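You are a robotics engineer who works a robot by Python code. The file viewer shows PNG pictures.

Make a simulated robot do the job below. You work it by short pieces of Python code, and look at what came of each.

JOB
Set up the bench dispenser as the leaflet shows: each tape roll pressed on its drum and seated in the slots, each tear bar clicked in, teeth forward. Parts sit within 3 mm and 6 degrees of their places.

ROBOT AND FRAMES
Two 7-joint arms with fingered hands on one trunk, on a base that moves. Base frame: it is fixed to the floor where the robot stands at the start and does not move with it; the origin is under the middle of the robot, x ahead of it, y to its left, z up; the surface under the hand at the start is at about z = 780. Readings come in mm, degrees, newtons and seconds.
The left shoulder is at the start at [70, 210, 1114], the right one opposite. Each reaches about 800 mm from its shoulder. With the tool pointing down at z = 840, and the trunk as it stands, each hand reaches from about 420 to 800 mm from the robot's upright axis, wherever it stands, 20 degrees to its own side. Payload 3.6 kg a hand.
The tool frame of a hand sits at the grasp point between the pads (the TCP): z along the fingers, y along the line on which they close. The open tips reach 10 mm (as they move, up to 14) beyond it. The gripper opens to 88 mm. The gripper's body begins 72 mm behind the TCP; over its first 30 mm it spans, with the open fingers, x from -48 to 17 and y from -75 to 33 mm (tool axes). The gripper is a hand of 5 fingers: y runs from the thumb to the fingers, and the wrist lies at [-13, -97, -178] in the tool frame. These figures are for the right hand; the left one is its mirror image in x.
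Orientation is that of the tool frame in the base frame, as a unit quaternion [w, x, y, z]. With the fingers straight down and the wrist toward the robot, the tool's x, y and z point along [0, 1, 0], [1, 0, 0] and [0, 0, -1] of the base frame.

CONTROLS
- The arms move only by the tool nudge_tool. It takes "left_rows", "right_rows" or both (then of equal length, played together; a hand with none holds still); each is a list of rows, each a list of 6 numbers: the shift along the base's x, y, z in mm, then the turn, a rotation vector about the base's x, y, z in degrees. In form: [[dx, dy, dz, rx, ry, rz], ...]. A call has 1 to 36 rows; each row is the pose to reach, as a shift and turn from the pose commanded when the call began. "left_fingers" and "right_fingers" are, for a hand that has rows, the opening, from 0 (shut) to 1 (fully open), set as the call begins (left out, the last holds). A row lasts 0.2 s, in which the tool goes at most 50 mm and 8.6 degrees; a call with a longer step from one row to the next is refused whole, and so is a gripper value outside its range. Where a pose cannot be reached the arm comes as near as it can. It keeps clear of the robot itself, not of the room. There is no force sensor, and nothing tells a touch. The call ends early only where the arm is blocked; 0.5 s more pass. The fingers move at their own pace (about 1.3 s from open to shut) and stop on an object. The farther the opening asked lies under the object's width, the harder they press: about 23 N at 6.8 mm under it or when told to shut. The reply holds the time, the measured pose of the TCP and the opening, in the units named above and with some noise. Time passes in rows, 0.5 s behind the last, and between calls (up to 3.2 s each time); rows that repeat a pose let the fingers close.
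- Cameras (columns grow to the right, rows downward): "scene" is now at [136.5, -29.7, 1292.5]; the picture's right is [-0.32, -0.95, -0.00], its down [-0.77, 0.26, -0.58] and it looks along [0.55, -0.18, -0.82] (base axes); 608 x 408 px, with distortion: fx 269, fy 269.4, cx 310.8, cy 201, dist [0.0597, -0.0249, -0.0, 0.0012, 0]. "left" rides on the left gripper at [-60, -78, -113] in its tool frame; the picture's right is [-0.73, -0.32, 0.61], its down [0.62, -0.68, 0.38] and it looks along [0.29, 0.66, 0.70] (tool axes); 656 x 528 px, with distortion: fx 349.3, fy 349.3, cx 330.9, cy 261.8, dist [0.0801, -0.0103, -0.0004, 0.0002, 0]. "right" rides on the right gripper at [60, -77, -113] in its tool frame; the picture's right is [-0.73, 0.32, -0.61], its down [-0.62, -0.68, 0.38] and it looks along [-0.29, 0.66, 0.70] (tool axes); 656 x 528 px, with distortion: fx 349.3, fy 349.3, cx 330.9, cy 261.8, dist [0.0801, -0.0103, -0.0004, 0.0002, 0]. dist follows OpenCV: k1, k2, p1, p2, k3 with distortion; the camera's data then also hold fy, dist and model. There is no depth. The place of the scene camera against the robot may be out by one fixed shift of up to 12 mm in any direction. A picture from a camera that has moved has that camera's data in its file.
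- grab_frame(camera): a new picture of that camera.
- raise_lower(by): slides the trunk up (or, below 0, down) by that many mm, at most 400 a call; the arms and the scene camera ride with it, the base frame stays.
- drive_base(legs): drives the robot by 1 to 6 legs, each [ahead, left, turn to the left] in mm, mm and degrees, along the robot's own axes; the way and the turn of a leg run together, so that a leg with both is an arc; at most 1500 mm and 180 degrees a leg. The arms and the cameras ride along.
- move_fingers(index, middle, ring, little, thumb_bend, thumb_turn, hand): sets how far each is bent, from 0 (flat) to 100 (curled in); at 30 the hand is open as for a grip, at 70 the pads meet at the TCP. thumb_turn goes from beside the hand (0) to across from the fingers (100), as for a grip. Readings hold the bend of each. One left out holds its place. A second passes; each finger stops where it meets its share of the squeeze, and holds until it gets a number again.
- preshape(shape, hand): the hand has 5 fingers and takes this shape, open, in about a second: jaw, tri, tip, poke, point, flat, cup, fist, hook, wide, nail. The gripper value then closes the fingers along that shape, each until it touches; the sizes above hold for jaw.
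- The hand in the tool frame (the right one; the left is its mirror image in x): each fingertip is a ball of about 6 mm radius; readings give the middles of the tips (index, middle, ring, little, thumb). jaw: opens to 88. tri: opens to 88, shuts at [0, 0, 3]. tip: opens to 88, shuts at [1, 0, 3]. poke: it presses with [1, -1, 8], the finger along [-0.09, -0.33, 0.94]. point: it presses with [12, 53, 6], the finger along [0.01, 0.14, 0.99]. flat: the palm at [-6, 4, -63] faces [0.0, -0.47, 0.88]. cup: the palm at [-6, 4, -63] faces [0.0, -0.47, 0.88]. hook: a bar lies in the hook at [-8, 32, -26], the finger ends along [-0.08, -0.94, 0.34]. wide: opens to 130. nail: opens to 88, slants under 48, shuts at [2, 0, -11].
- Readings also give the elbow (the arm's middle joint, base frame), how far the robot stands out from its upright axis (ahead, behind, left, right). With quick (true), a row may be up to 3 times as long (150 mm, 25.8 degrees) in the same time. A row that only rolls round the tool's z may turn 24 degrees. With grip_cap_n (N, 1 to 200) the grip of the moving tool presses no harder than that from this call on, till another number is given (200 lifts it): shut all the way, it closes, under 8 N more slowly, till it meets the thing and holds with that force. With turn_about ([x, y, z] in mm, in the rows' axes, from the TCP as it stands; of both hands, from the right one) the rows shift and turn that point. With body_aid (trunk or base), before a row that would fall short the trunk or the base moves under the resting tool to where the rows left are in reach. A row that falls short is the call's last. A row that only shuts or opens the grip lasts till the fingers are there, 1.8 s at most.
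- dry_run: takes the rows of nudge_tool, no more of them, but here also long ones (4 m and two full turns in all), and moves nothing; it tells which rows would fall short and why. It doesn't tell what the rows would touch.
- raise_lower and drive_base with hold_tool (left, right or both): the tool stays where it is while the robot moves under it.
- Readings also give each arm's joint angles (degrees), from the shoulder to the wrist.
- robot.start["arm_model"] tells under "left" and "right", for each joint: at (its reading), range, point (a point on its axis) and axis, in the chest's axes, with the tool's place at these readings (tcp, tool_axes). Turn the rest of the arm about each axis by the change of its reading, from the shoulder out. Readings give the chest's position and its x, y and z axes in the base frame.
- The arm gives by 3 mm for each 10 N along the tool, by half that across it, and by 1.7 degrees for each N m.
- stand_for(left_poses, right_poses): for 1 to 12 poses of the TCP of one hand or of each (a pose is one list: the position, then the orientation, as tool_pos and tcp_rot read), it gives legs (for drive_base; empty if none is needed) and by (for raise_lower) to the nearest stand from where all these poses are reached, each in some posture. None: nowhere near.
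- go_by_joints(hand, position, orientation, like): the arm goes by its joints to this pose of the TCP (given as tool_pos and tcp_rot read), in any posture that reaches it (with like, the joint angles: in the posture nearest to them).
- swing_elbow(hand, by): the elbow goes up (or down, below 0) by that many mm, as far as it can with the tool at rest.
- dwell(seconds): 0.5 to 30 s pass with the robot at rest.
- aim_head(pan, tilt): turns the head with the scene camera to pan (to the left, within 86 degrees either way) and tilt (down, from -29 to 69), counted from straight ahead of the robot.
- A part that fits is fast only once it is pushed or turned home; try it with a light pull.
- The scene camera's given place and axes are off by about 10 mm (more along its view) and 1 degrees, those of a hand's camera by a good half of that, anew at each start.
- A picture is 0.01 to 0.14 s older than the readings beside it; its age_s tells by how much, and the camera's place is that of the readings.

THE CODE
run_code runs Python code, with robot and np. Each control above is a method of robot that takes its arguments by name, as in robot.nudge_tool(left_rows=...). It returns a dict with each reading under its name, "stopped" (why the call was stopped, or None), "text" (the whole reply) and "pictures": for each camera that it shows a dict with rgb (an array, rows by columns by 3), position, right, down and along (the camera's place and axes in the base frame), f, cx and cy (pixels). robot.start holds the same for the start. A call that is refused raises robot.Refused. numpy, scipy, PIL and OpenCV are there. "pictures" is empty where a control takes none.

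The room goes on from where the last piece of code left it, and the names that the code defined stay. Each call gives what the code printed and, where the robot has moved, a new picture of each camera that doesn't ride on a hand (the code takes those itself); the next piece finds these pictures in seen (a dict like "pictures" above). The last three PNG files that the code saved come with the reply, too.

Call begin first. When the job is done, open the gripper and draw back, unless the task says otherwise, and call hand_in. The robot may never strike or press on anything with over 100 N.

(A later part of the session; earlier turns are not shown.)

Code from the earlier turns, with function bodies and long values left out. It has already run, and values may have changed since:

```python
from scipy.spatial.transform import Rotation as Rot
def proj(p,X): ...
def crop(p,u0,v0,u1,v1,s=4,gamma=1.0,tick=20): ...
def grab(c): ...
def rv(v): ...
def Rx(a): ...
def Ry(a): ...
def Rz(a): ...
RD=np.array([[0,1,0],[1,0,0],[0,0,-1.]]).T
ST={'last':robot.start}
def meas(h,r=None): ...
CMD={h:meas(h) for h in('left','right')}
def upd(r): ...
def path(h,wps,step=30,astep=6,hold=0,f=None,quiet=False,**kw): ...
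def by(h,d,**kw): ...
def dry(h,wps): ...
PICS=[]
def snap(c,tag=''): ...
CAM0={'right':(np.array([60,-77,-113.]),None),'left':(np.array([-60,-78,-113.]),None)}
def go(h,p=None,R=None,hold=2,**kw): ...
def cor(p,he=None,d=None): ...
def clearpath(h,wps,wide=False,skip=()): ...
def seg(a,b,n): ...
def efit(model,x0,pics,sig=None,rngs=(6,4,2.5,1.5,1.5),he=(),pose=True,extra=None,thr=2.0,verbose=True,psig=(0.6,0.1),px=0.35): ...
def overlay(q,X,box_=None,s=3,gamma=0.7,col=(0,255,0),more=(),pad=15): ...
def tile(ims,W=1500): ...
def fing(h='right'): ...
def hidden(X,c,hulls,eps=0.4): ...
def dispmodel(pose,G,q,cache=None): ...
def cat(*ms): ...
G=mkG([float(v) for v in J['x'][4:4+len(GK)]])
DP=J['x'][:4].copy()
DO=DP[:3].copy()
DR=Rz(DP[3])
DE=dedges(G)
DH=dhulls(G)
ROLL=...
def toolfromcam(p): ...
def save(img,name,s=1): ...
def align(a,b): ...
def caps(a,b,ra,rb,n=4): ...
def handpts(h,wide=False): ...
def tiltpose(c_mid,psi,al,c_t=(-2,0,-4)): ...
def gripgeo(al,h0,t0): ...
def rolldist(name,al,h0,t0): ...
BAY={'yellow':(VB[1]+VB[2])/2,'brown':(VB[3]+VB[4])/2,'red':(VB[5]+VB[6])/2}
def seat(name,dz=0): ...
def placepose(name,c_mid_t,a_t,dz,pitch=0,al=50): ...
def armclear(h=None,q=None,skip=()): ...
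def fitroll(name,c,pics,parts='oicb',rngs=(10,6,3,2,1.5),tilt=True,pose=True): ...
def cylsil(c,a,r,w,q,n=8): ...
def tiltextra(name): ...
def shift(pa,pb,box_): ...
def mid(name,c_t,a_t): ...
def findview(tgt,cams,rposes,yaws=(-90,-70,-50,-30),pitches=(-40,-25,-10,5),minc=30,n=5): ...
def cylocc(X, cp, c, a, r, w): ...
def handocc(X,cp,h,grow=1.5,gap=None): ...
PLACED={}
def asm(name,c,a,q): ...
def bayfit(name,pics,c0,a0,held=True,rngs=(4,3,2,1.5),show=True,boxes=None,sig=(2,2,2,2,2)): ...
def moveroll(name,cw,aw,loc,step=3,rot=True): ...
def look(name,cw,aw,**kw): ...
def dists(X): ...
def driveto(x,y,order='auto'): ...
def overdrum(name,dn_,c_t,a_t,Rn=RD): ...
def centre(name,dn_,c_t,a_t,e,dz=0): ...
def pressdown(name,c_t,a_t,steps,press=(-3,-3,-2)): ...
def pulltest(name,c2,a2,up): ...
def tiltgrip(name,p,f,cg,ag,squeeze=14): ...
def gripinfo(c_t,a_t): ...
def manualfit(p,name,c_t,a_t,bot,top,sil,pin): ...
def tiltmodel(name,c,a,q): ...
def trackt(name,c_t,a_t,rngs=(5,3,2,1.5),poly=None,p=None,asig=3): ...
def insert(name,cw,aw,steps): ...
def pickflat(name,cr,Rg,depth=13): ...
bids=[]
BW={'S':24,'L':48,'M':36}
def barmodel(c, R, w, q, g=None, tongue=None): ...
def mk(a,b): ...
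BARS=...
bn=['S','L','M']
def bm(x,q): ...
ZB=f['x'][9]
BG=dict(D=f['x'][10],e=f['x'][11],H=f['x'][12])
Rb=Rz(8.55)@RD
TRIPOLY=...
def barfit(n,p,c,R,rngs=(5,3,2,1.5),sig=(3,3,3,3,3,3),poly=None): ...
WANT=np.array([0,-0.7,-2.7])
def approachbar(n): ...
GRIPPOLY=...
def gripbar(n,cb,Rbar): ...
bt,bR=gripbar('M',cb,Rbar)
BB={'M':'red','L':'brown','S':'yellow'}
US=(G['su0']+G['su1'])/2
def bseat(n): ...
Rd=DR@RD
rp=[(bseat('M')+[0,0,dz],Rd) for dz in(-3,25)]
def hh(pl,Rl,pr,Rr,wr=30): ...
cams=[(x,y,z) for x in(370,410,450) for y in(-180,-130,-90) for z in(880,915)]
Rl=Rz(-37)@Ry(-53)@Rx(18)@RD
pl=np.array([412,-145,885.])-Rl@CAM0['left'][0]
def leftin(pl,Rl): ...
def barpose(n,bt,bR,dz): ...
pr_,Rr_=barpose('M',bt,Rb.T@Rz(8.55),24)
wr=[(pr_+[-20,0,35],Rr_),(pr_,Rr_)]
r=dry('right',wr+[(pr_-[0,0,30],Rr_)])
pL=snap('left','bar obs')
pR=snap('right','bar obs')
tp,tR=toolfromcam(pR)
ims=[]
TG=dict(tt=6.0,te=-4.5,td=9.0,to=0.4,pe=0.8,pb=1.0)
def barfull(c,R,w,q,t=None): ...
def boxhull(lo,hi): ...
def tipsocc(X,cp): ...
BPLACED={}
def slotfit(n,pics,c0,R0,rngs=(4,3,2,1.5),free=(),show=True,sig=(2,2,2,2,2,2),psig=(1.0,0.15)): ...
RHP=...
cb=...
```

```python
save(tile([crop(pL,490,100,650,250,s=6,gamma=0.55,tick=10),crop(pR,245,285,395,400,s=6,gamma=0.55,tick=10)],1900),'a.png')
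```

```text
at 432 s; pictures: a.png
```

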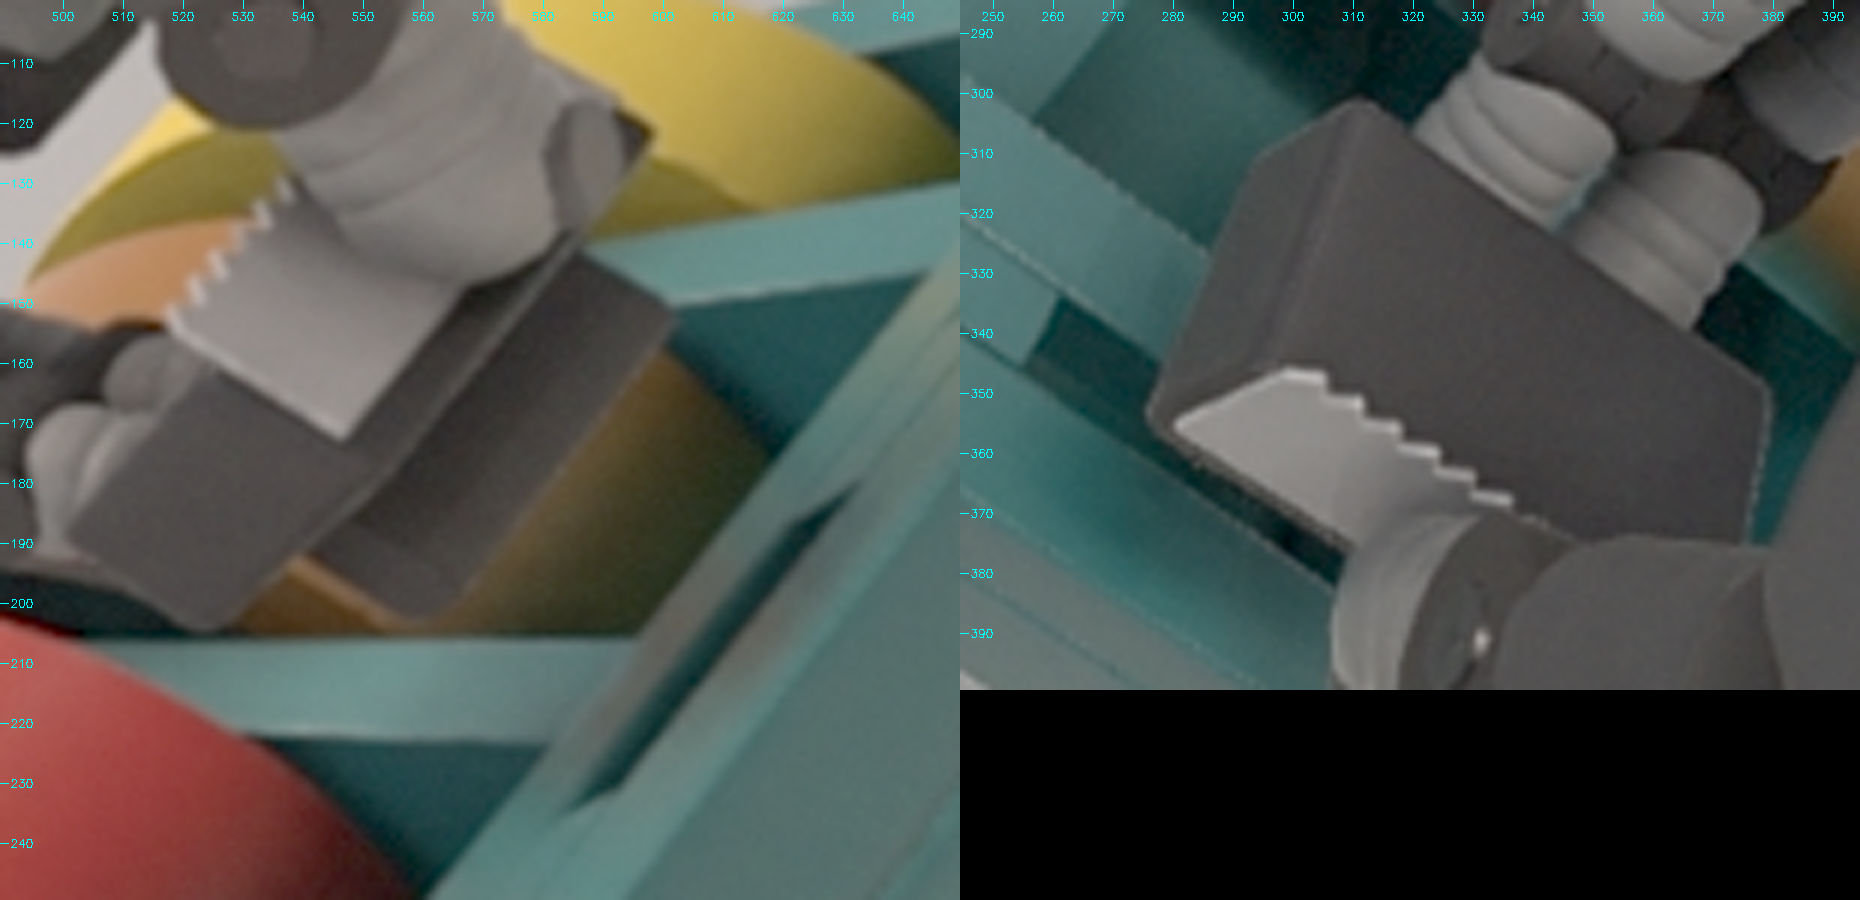

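```python
def bm(x,q):
    global BG
    old=BG; BG=dict(D=x[10],e=x[11],H=x[12]); ms=[]
    for k,n in enumerate(bn):
        m=barfull(np.r_[x[3*k:3*k+2],x[9]],Rz(x[3*k+2]),BW[n],q,TG|dict(pe=x[13],pb=x[14])); v=m[2].copy(); v[-(int(BW[n]/2)+26):]=False; ms.append((m[0],m[1],v))
    BG=old; return cat(*ms)
f=efit(bm,np.r_[BARS['S'],BARS['L'],BARS['M'],ZB,21.4,4,14,0.7,4],[PICS[i] for i in bids],sig=np.r_[np.full(10,2.),np.full(5,0.7)],rngs=(3,2,1.5,1.5))
save(tile([overlay(q,bm(f['x'],q)[0][d[0]],b,s=4,gamma=0.7) for q,d,b in zip(f['cams'],f['data'],((50,310,340,460),(70,340,210,470),(70,310,240,490),(70,170,230,420)))],1900),'b.png')
BG=dict(D=f['x'][10],e=f['x'][11],H=f['x'][12]); TG.update(pe=f['x'][13],pb=f['x'][14],td=9.3,te=-4,tt=6.4); ZB=f['x'][9]
for k,n in enumerate(bn): BARS[n]=f['x'][3*k:3*k+3].copy()
xb,cb,Rbar=slotfit('M',[pL,pR],cb,DR,rngs=(5,4,3,2,1.5),free=('tt','te','td','to'))
```

```text
x [317.49 212.22   8.28 327.79 143.23   8.54 339.6   64.24   8.54 810.32  22.32   3.94  13.5    0.92   3.63] 
sd [0.39 0.39 0.19 0.4  0.32 0.1  0.42 0.37 0.16 0.49 0.08 0.13 0.13 0.05 0.14] 
 [(139, 0.12), (87, 0.11), (132, 0.08), (213, 0.11)]
M rel to seat (back,left,up | roll,pitch,yaw) [-2.38 -3.09 26.11 -1.02  0.13  2.97  6.51 -3.69  9.62  0.55] sd [0.2  0.14 0.13 0.25 0.51 0.28 0.65 0.7  0.12 0.22] [196, 162]
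at 432 s; pictures: b.png, a.png
```

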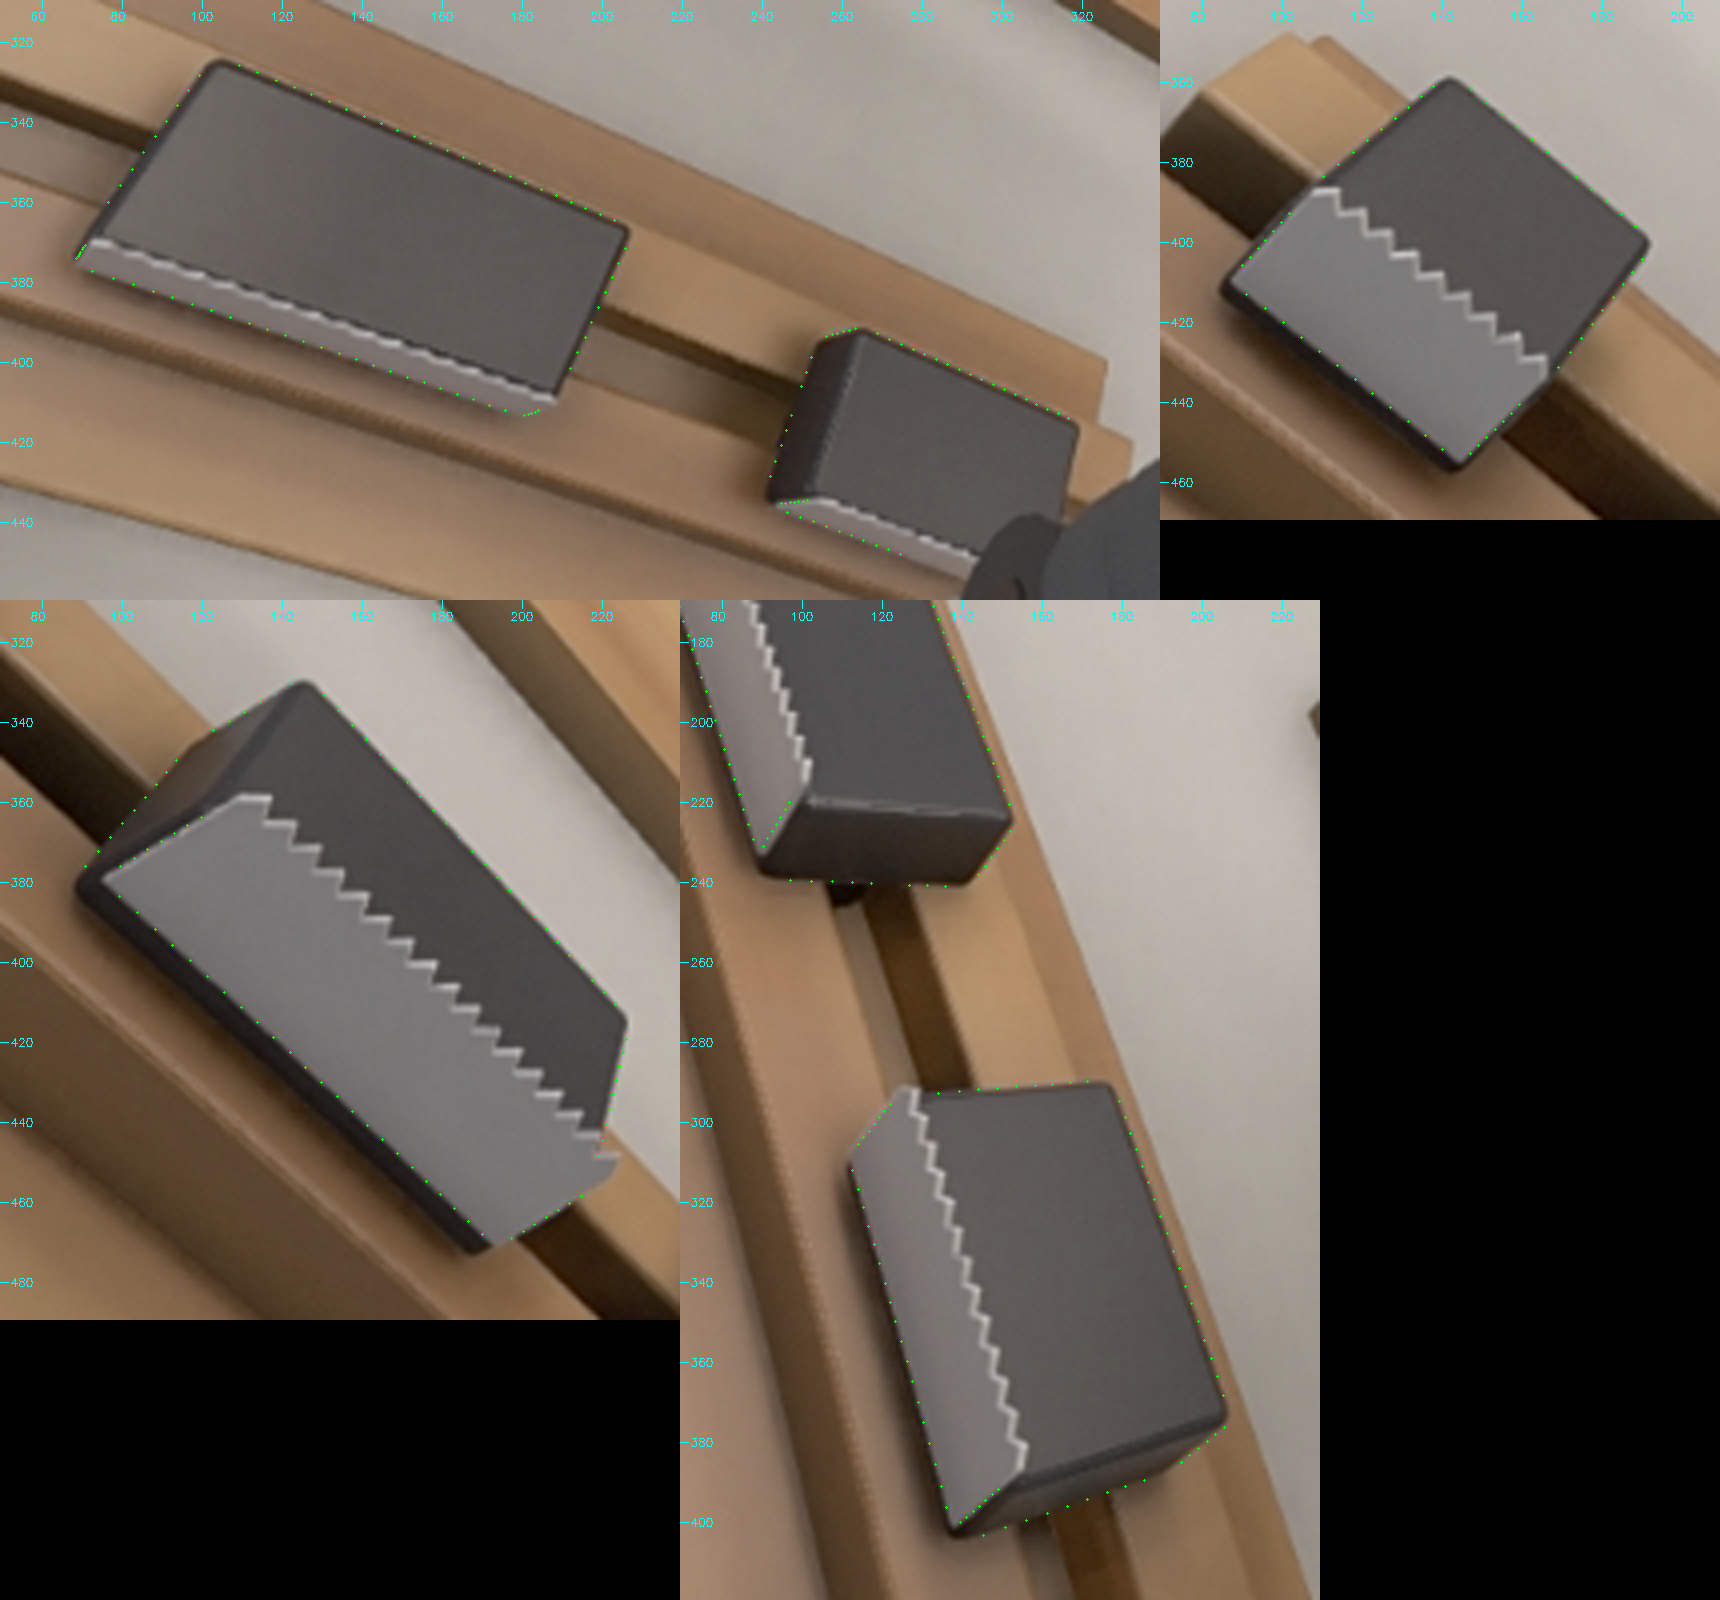

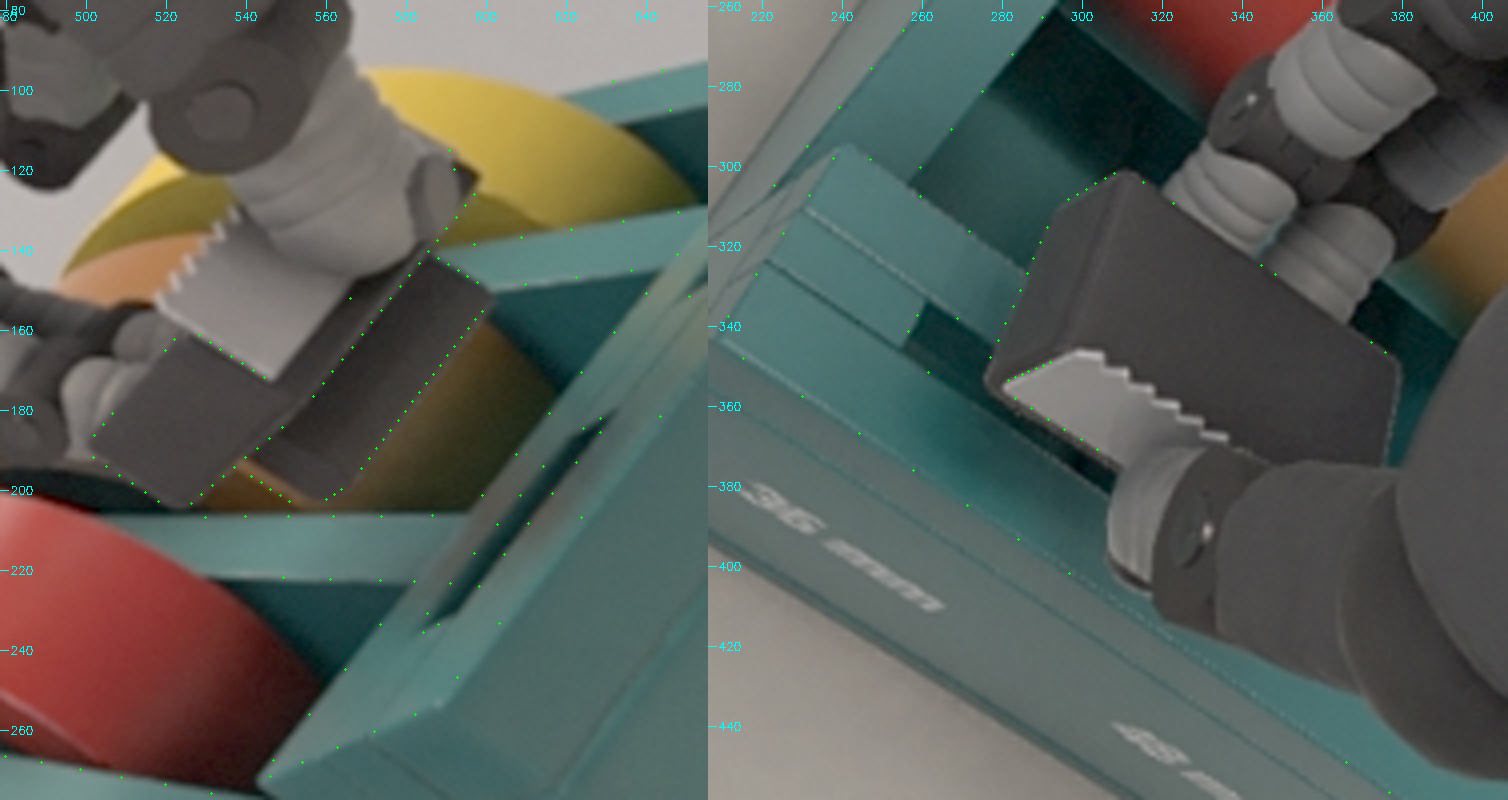

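```python
TG.update(tt=6.4,te=-3.8,td=9.6,to=0.5)
def movebar(n,cb,Rbar,z,gain=1.0,rot=1.0,step=2):
    S=bseat(n); l=DR.T@(cb-S); tgt=S+DR@[l[0]+gain*(-0.5-l[0]),l[1]*(1-gain),z]; Q=Rot.from_rotvec(rot*Rot.from_matrix(DR@Rbar.T).as_rotvec()).as_matrix(); p,R=CMD['right']
    go('right',tgt+Q@(p-cb),Q@R,step=step,astep=1.5,hold=2,quiet=True); return tgt,Q@Rbar
def lookbar(n,cb,Rbar,**kw):
    pL=snap('left','bar obs'); pR=snap('right','bar obs'); pR['poly']=RHP; return slotfit(n,[pL,pR],cb,Rbar,**({'rngs':(6,4,3,2,1.5)}|kw))
cb,Rbar=movebar('M',cb,Rbar,17); xb,cb,Rbar=lookbar('M',cb,Rbar)
cb,Rbar=movebar('M',cb,Rbar,12,gain=0.8,rot=0.6); xb,cb,Rbar=lookbar('M',cb,Rbar)
```

```text
M rel to seat (back,left,up | roll,pitch,yaw) [ 1.05  1.62 16.03  1.01  1.7  -1.06] sd [0.16 0.13 0.1  0.25 0.41 0.24] [193, 159]
M rel to seat (back,left,up | roll,pitch,yaw) [-0.82  2.22 13.67 -1.17 -0.86 -4.49] sd [0.17 0.13 0.09 0.22 0.38 0.24] [175, 155]
at 435 s; pictures: scene, a.png
```

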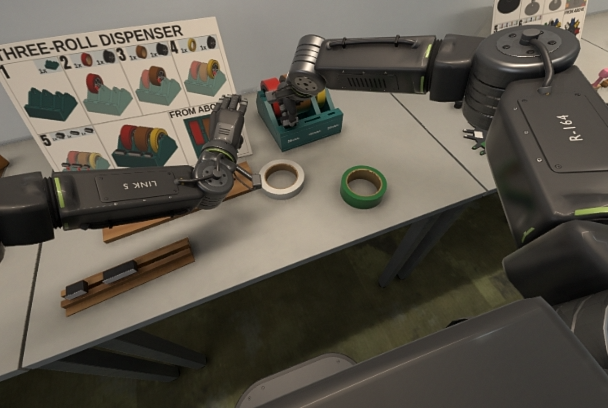

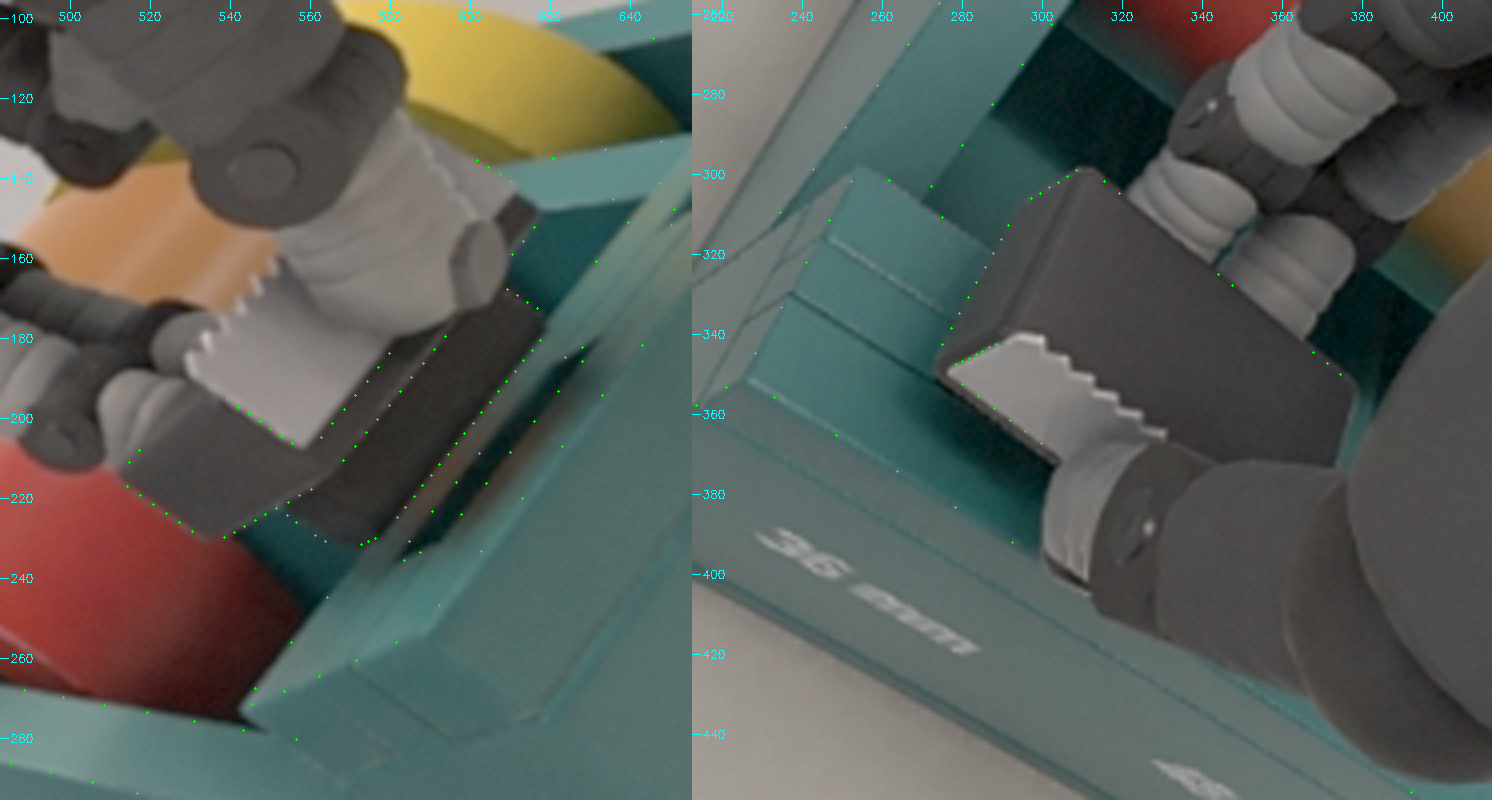

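```python
fing()
for i in range(4):
    upd(robot.dwell(seconds=1.0)); xb,cb,Rbar=lookbar('M',cb,Rbar,show=(i==3)); fing()
```

```text
tri gap 14.8 bend [63.0, 64.0, 100.0, 100.0, 61.0, 100.0] tips [[6.6, 12.7, 3.1], [-8.1, 13.4, 2.6], [-21.2, -4.3, -55.6], [-30.3, -4.1, -58.6], [-0.6, -17.6, 1.9]]
M rel to seat (back,left,up | roll,pitch,yaw) [-0.8   2.29 13.64 -1.11 -0.9  -3.97] sd [0.17 0.13 0.09 0.23 0.4  0.25] [178, 154]
tri gap 14.8 bend [63.0, 64.0, 100.0, 100.0, 61.0, 100.0] tips [[6.6, 12.7, 3.1], [-8.1, 13.4, 2.6], [-21.2, -4.3, -55.6], [-30.3, -4.1, -58.6], [-0.6, -17.6, 1.9]]
M rel to seat (back,left,up | roll,pitch,yaw) [-0.82  2.24 13.66 -1.12 -0.88 -4.08] sd [0.17 0.13 0.09 0.22 0.39 0.23] [176, 155]
tri gap 14.8 bend [63.0, 64.0, 100.0, 100.0, 61.0, 100.0] tips [[6.6, 12.7, 3.1], [-8.1, 13.4, 2.6], [-21.2, -4.3, -55.6], [-30.3, -4.1, -58.6], [-0.6, -17.6, 1.9]]
M rel to seat (back,left,up | roll,pitch,yaw) [-0.57  1.64 13.58 -0.03 -0.11 -1.  ] sd [0.17 0.14 0.09 0.22 0.38 0.23] [175, 155]
tri gap 14.6 bend [63.0, 63.0, 100.0, 100.0, 61.0, 100.0] tips [[6.6, 12.7, 3.1], [-8.3, 13.1, 4.5], [-21.2, -4.3, -55.6], [-30.3, -4.1, -58.6], [-1.6, -16.0, 1.9]]
M rel to seat (back,left,up | roll,pitch,yaw) [-0.74  2.44 13.76 -1.54 -1.04 -1.53] sd [0.17 0.13 0.09 0.23 0.38 0.23] [180, 157]
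tri gap 15.1 bend [63.0, 64.0, 100.0, 100.0, 61.0, 100.0] tips [[6.6, 12.7, 3.1], [-5.6, 13.0, 3.2], [-21.2, -4.3, -55.6], [-30.3, -4.1, -58.6], [-1.6, -15.6, 2.3]]
at 439 s; pictures: scene, a.png
```

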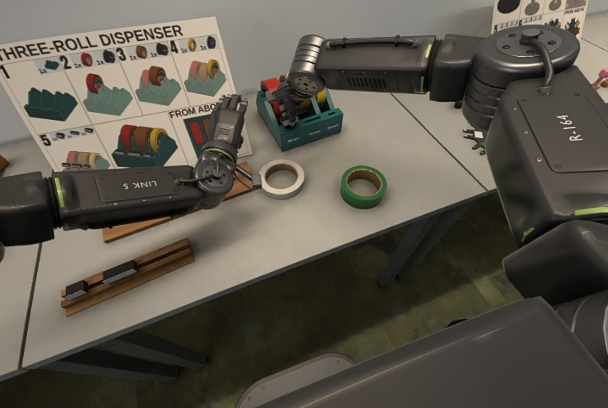

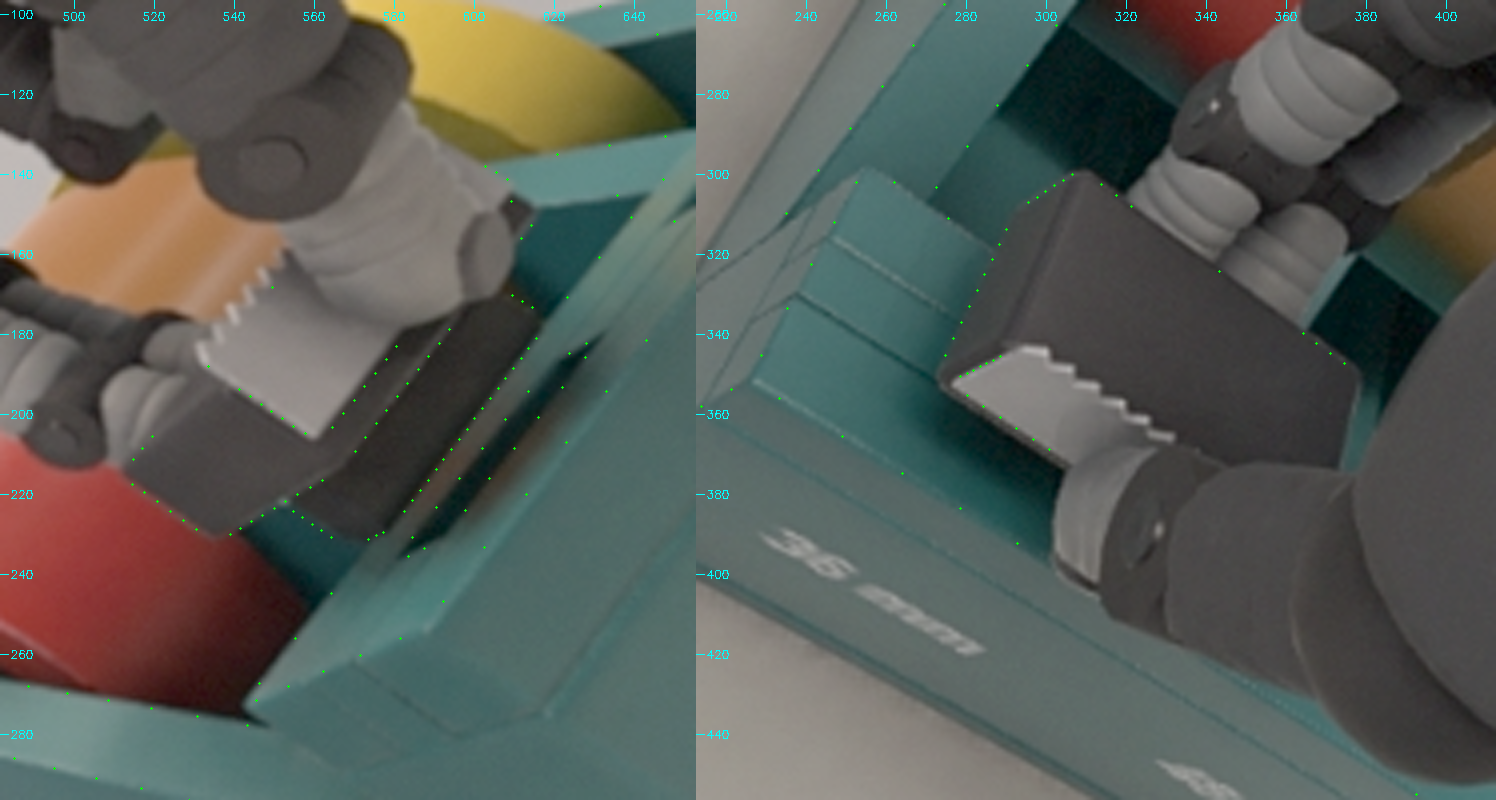

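```python
go('right',hold=4,quiet=True,grip_cap_n=9); xb,cb,Rbar=lookbar('M',cb,Rbar,show=False); fing()
for i in range(2):
    upd(robot.dwell(seconds=1.5)); xb,cb,Rbar=lookbar('M',cb,Rbar,show=False)
cb,Rbar=movebar('M',cb,Rbar,11.5,gain=0.8,rot=0.6); xb,cb,Rbar=lookbar('M',cb,Rbar); fing()
```

```text
M rel to seat (back,left,up | roll,pitch,yaw) [-1.05  2.91 13.58 -0.06 -1.07 -2.47] sd [0.18 0.13 0.1  0.24 0.45 0.28] [176, 158]
tri gap 16.4 bend [63.0, 64.0, 100.0, 100.0, 61.0, 100.0] tips [[7.3, 12.9, 2.9], [-7.3, 13.3, 3.6], [-21.2, -4.3, -55.6], [-30.3, -4.1, -58.6], [-0.2, -16.8, 3.3]]
M rel to seat (back,left,up | roll,pitch,yaw) [-1.11  2.97 13.63 -0.01 -1.14 -2.42] sd [0.18 0.14 0.09 0.22 0.39 0.26] [172, 156]
M rel to seat (back,left,up | roll,pitch,yaw) [-1.1   2.95 13.62 -0.04 -1.26 -2.15] sd [0.18 0.13 0.09 0.22 0.41 0.28] [174, 156]
M rel to seat (back,left,up | roll,pitch,yaw) [-0.58 -1.04 11.34  2.09  0.33 -1.14] sd [0.22 0.15 0.12 0.29 0.49 0.27] [157, 154]
tri gap 16.5 bend [63.0, 64.0, 100.0, 100.0, 60.0, 100.0] tips [[7.3, 12.9, 2.9], [-7.3, 13.3, 3.6], [-21.2, -4.3, -55.6], [-30.3, -4.1, -58.6], [-0.2, -16.8, 3.3]]
at 444 s; pictures: scene, a.png
```

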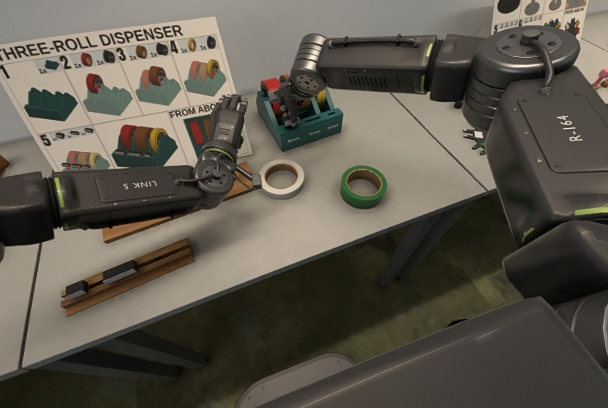

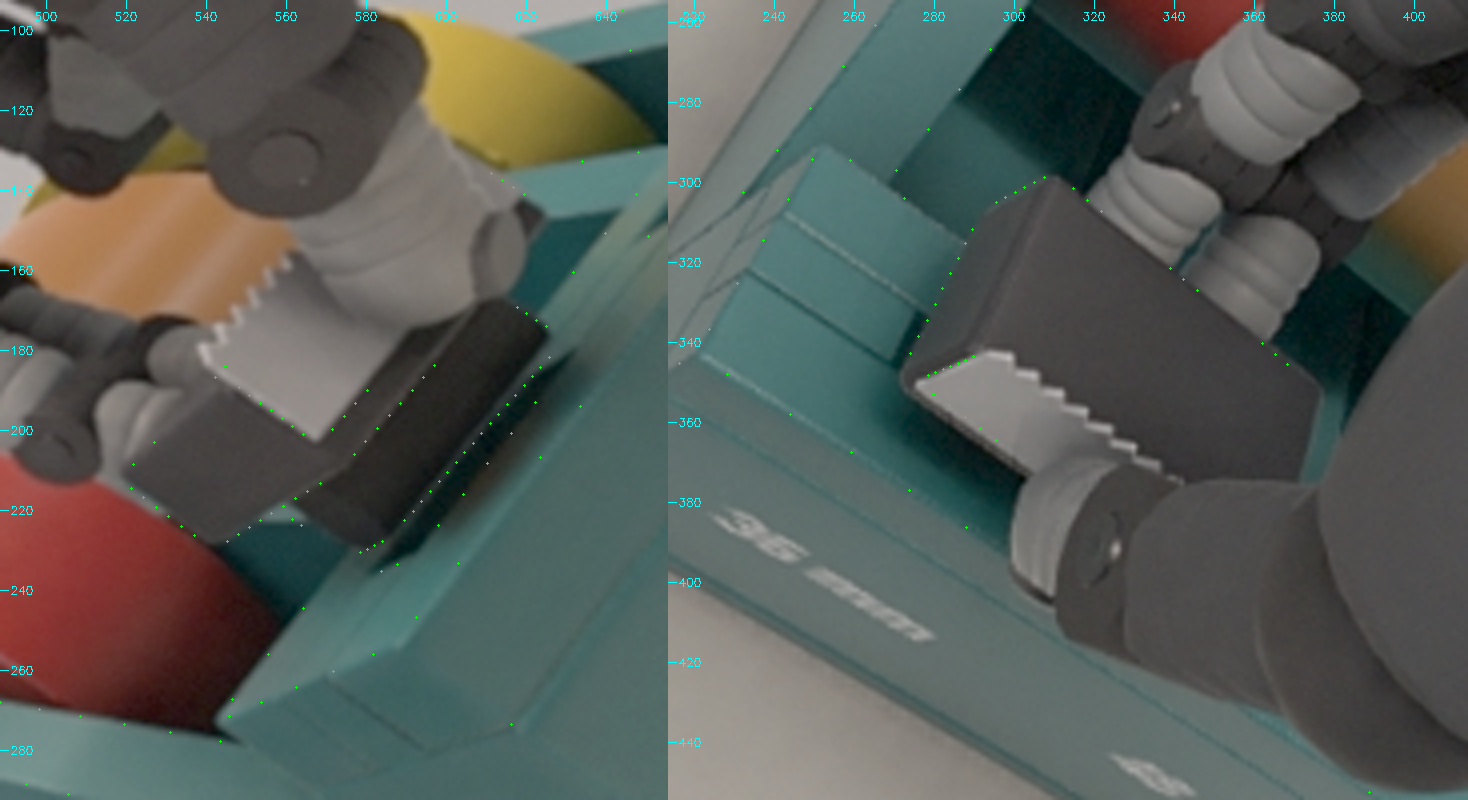

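```python
cb,Rbar=movebar('M',cb,Rbar,6.5,gain=0.4,rot=0.3,step=1.5); xb,cb,Rbar=lookbar('M',cb,Rbar)
if xb[2]<8.3:
    cb,Rbar=movebar('M',cb,Rbar,1.0,gain=0.3,rot=0.3,step=1.5); xb,cb,Rbar=lookbar('M',cb,Rbar)
print(meas('right')[0]-CMD['right'][0]); fing()
```

```text
M rel to seat (back,left,up | roll,pitch,yaw) [-0.45 -0.04  5.64 -0.22 -1.39 -0.79] sd [0.17 0.14 0.13 0.29 0.45 0.21] [136, 160]
M rel to seat (back,left,up | roll,pitch,yaw) [-0.43 -0.15 -0.07 -3.59 -5.29 -0.63] sd [0.19 0.15 0.16 0.37 0.58 0.27] [110, 145]
[0.09 1.38 1.5 ]
tri gap 16.1 bend [63.0, 63.0, 100.0, 100.0, 61.0, 100.0] tips [[7.6, 13.4, 3.3], [-8.1, 12.6, 4.2], [-21.2, -4.3, -55.6], [-30.3, -4.1, -58.6], [-0.2, -16.8, 3.3]]
at 446 s; pictures: scene, a.png
```

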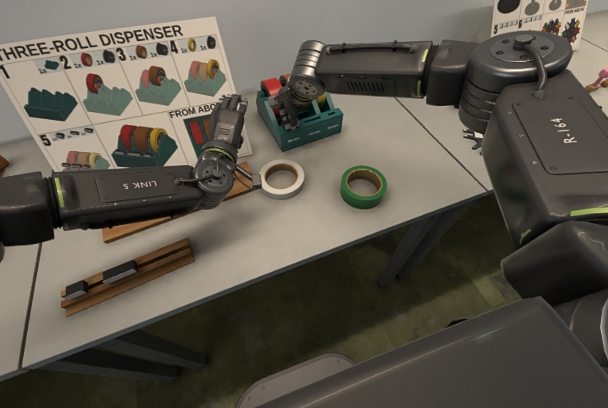

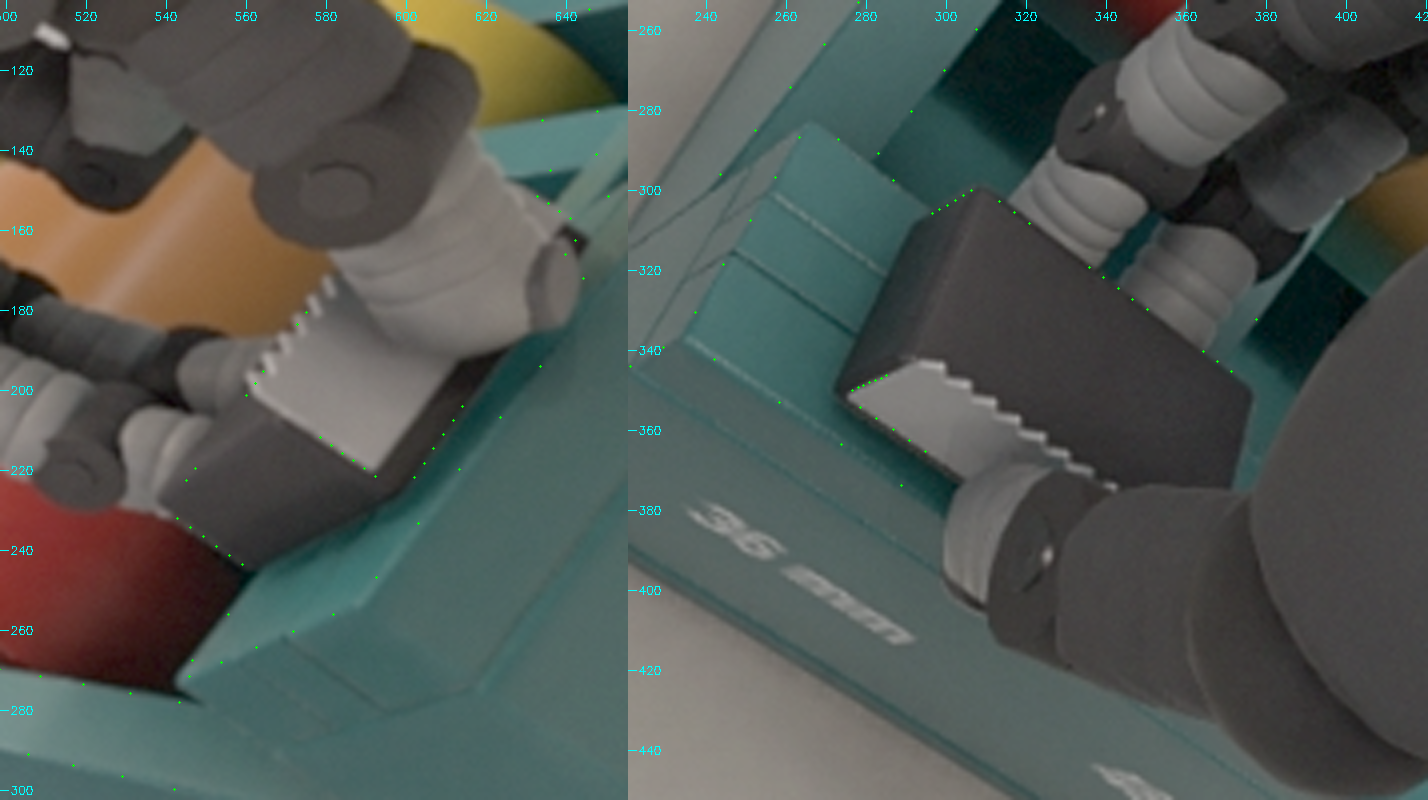

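```python
go('right',f=0.42,hold=4,quiet=True); by('right',[0,0,45],step=8,quiet=True)
RHP2=[TRIPOLY[0]]
def lookfree(n,z0=1.5,poly=None,show=True):
    pL=snap('left','bar obs'); pR=snap('right','bar obs'); pR['poly']=poly or TRIPOLY
    return slotfit(n,[pL,pR],bseat(n)+DR@[-0.5,0,z0],DR,rngs=(6,4,3,2,1.5),sig=(.7,.7,2,1,1,1),show=show)
xb,cb,Rbar=lookfree('M')
upd(robot.preshape(shape='poke',hand='right')); fing()
save(tile([crop(grab('right'),200,180,560,500,2.5,0.7),crop(grab('left'),380,0,656,300,2.5,0.7)],1900),'b.png')
```

```text
M rel to seat (back,left,up | roll,pitch,yaw) [-0.84  0.26  0.45 -0.07 -0.74 -0.14] sd [0.13 0.14 0.11 0.24 0.28 0.21] [151, 165]
poke gap 0.1 bend [66.0, 90.0, 93.0, 92.0, 100.0, 93.0] tips [[1.1, 5.0, 4.6], [-7.0, -3.1, -35.1], [-21.0, -4.2, -44.0], [-31.4, -6.6, -46.7], [9.4, 0.7, -32.4]]
at 452 s; pictures: scene, a.png, b.png
```

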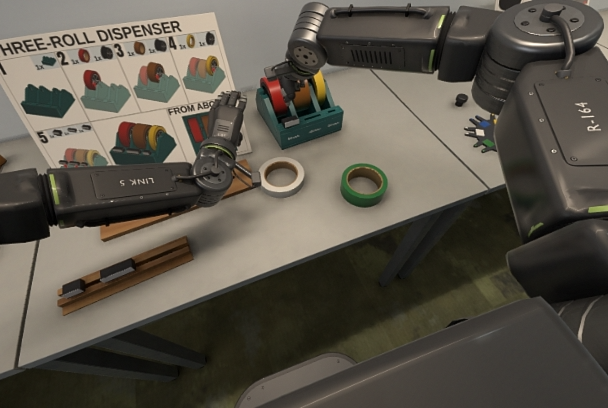

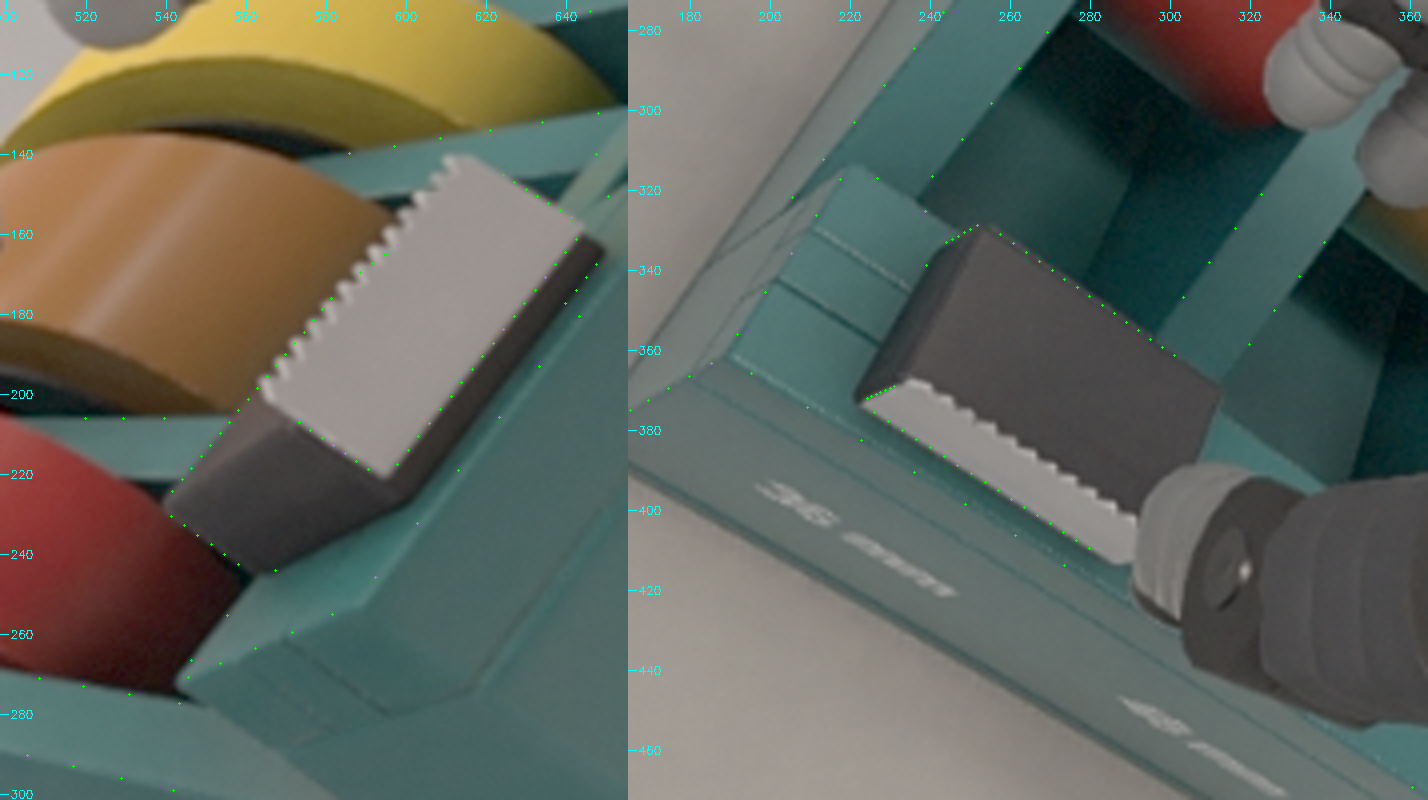

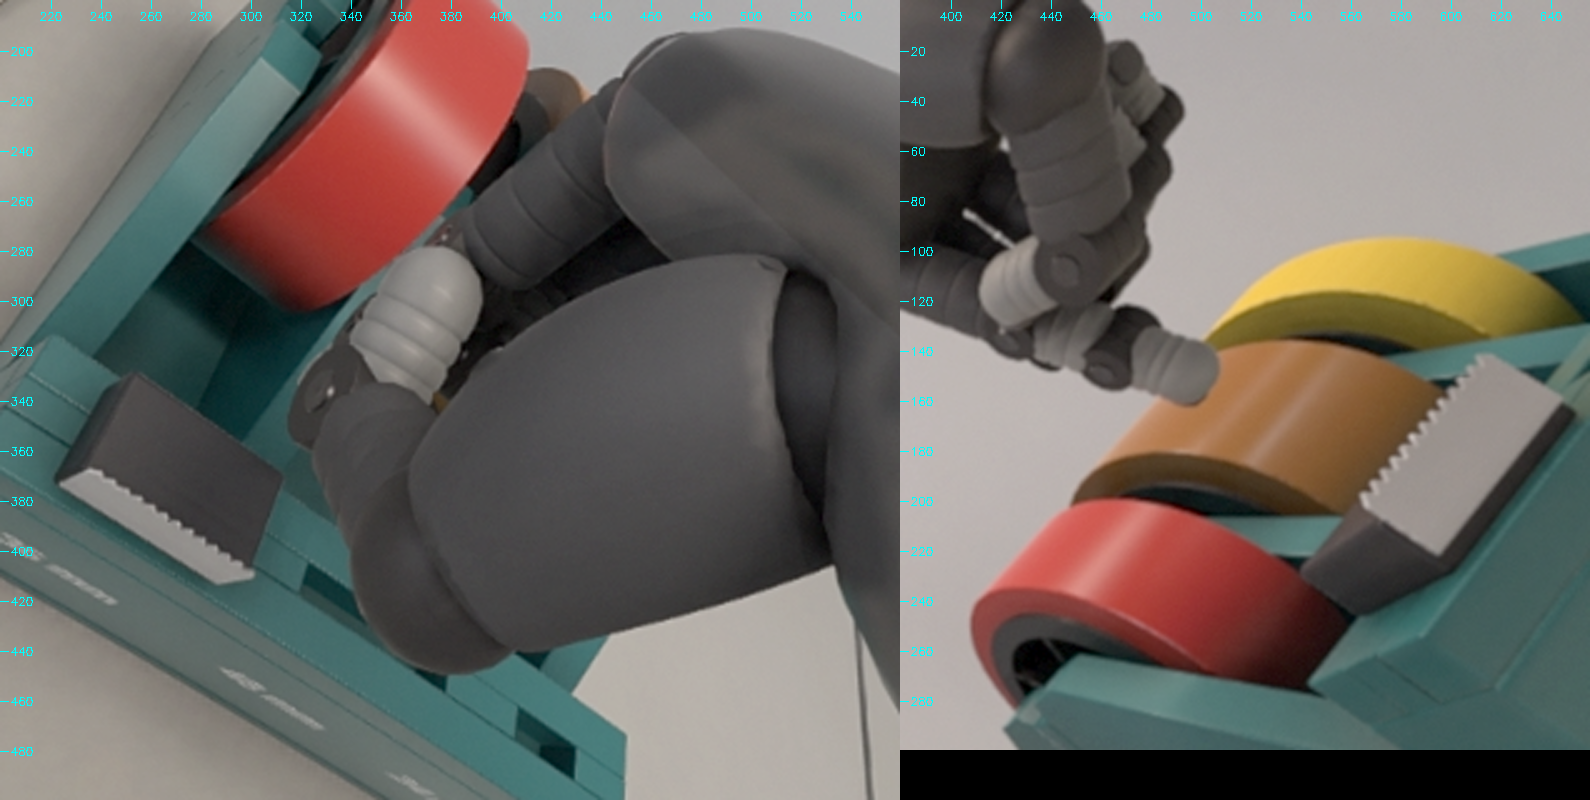

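```python
print(BG,TG,WANT,bseat('M'))
pL=snap('left','poke'); pR=snap('right','poke')
save(tile([pL['rgb'],pR['rgb']],1400),'b.png')
print(cb,Rbar)
```

```text
{'D': np.float64(22.32406167850126), 'e': np.float64(3.9436473854810883), 'H': np.float64(13.49609079794313)} {'tt': 6.4, 'te': -3.8, 'td': 9.6, 'to': 0.5, 'pe': np.float64(0.9242693369362104), 'pb': np.float64(3.631490255228077)} [ 0.  -0.7 -2.7] [ 574.12 -259.73  859.26]
[ 573.25 -259.58  859.7 ] [[ 0.99 -0.13 -0.01]
 [ 0.13  0.99 -0.  ]
 [ 0.01 -0.    1.  ]]
at 452 s; pictures: b.png
```

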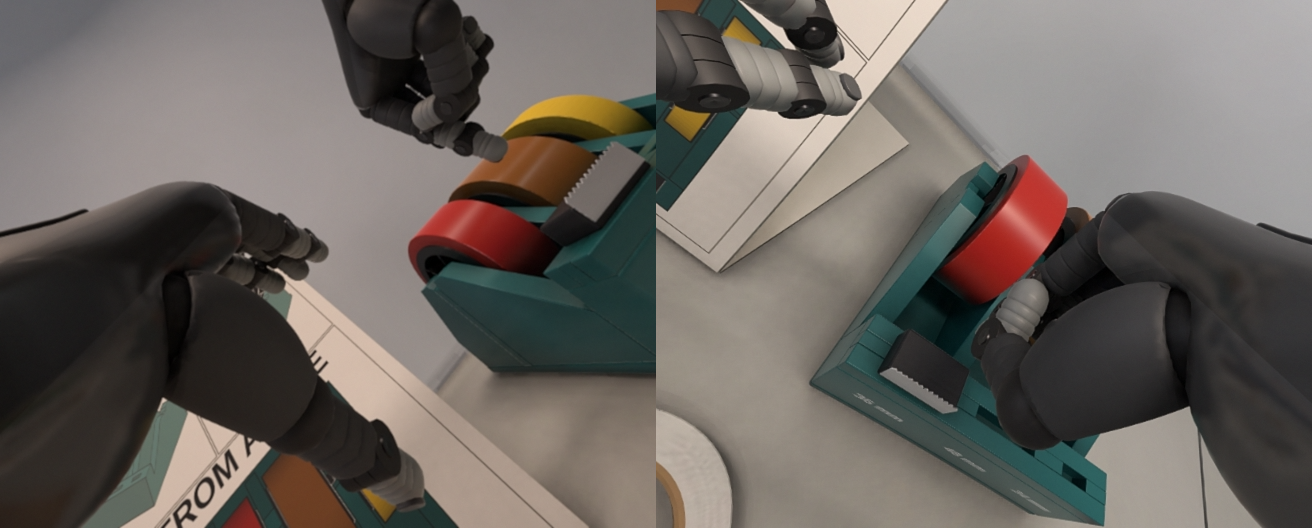

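```python
BPLACED['M']=(cb,Rbar)
print(PLACED, ROLL)
def tipw(p=None):
    tp,tR=toolfromcam(p) if p is not None else meas('right')
    return tp+tR@np.array(ST['last']['right_fingertips'][0])
print('tip by cam',DR.T@(tipw(pR)-bseat('M')),'by meas',DR.T@(tipw()-bseat('M')))
d=bseat('M')+DR@[0.5,0,6+6+0.5]-tipw(pR); print(d)
by('right',d,step=8,grip_cap_n=200); fing()
pL=snap('left','poke'); pR=snap('right','poke')
print('tip by cam',DR.T@(tipw(pR)-bseat('M')),'by meas',DR.T@(tipw()-bseat('M')))
S=bseat('M')
def around(q,X,hw=100,s=4,pts=None,g=0.6):
    uv=proj(q,X)[0]; return overlay(q,np.array([X]) if pts is None else pts,(uv[0]-hw,uv[1]-hw,uv[0]+hw,uv[1]+hw),s=s,gamma=g)
save(tile([around(q,S,pts=np.array([S,tipw(pR)])) for q in(pL,pR)],1700),'a.png')
```

```text
{'red': (array([ 685.6 , -263.18,  853.9 ]), array([ 0.13, -0.99,  0.01])), 'brown': (array([ 694.67, -330.35,  854.12]), array([ 0.12, -0.99,  0.01])), 'yellow': (array([ 700.91, -373.68,  853.48]), array([ 0.13, -0.99, -0.01]))} {'red': {'c': [553.2, -512.2], 'ro': 51.9, 'w': 36}, 'brown': {'c': [393.8, -535.0], 'ro': 52.9, 'w': 48}, 'yellow': {'c': [729.4, -519.6], 'ro': 54.95, 'w': 24}}
tip by cam [ 7.34  0.8  39.74] by meas [ 6.75  0.44 39.56]
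[ -6.68  -1.68 -27.24]
t=453.2 right pos [ 568.3 -260.   876.5] err [-0.93  1.26  1.23] rot err [ 0.03 -0.32 -0.14] gap 0.1 J [95.4, 35.1, -106.3, 81.0, 67.6, -50.3, 50.9] stop None
poke gap 0.1 bend [71.0, 93.0, 95.0, 96.0, 100.0, 100.0] tips [[2.2, 1.1, 3.2], [-7.1, -2.6, -39.9], [-21.1, -5.3, -47.1], [-31.5, -7.1, -52.1], [4.8, -2.6, -34.1]]
tip by cam [-5.24  1.35 14.47] by meas [-4.66  2.66 14.05]
at 453 s; pictures: scene, a.png
```

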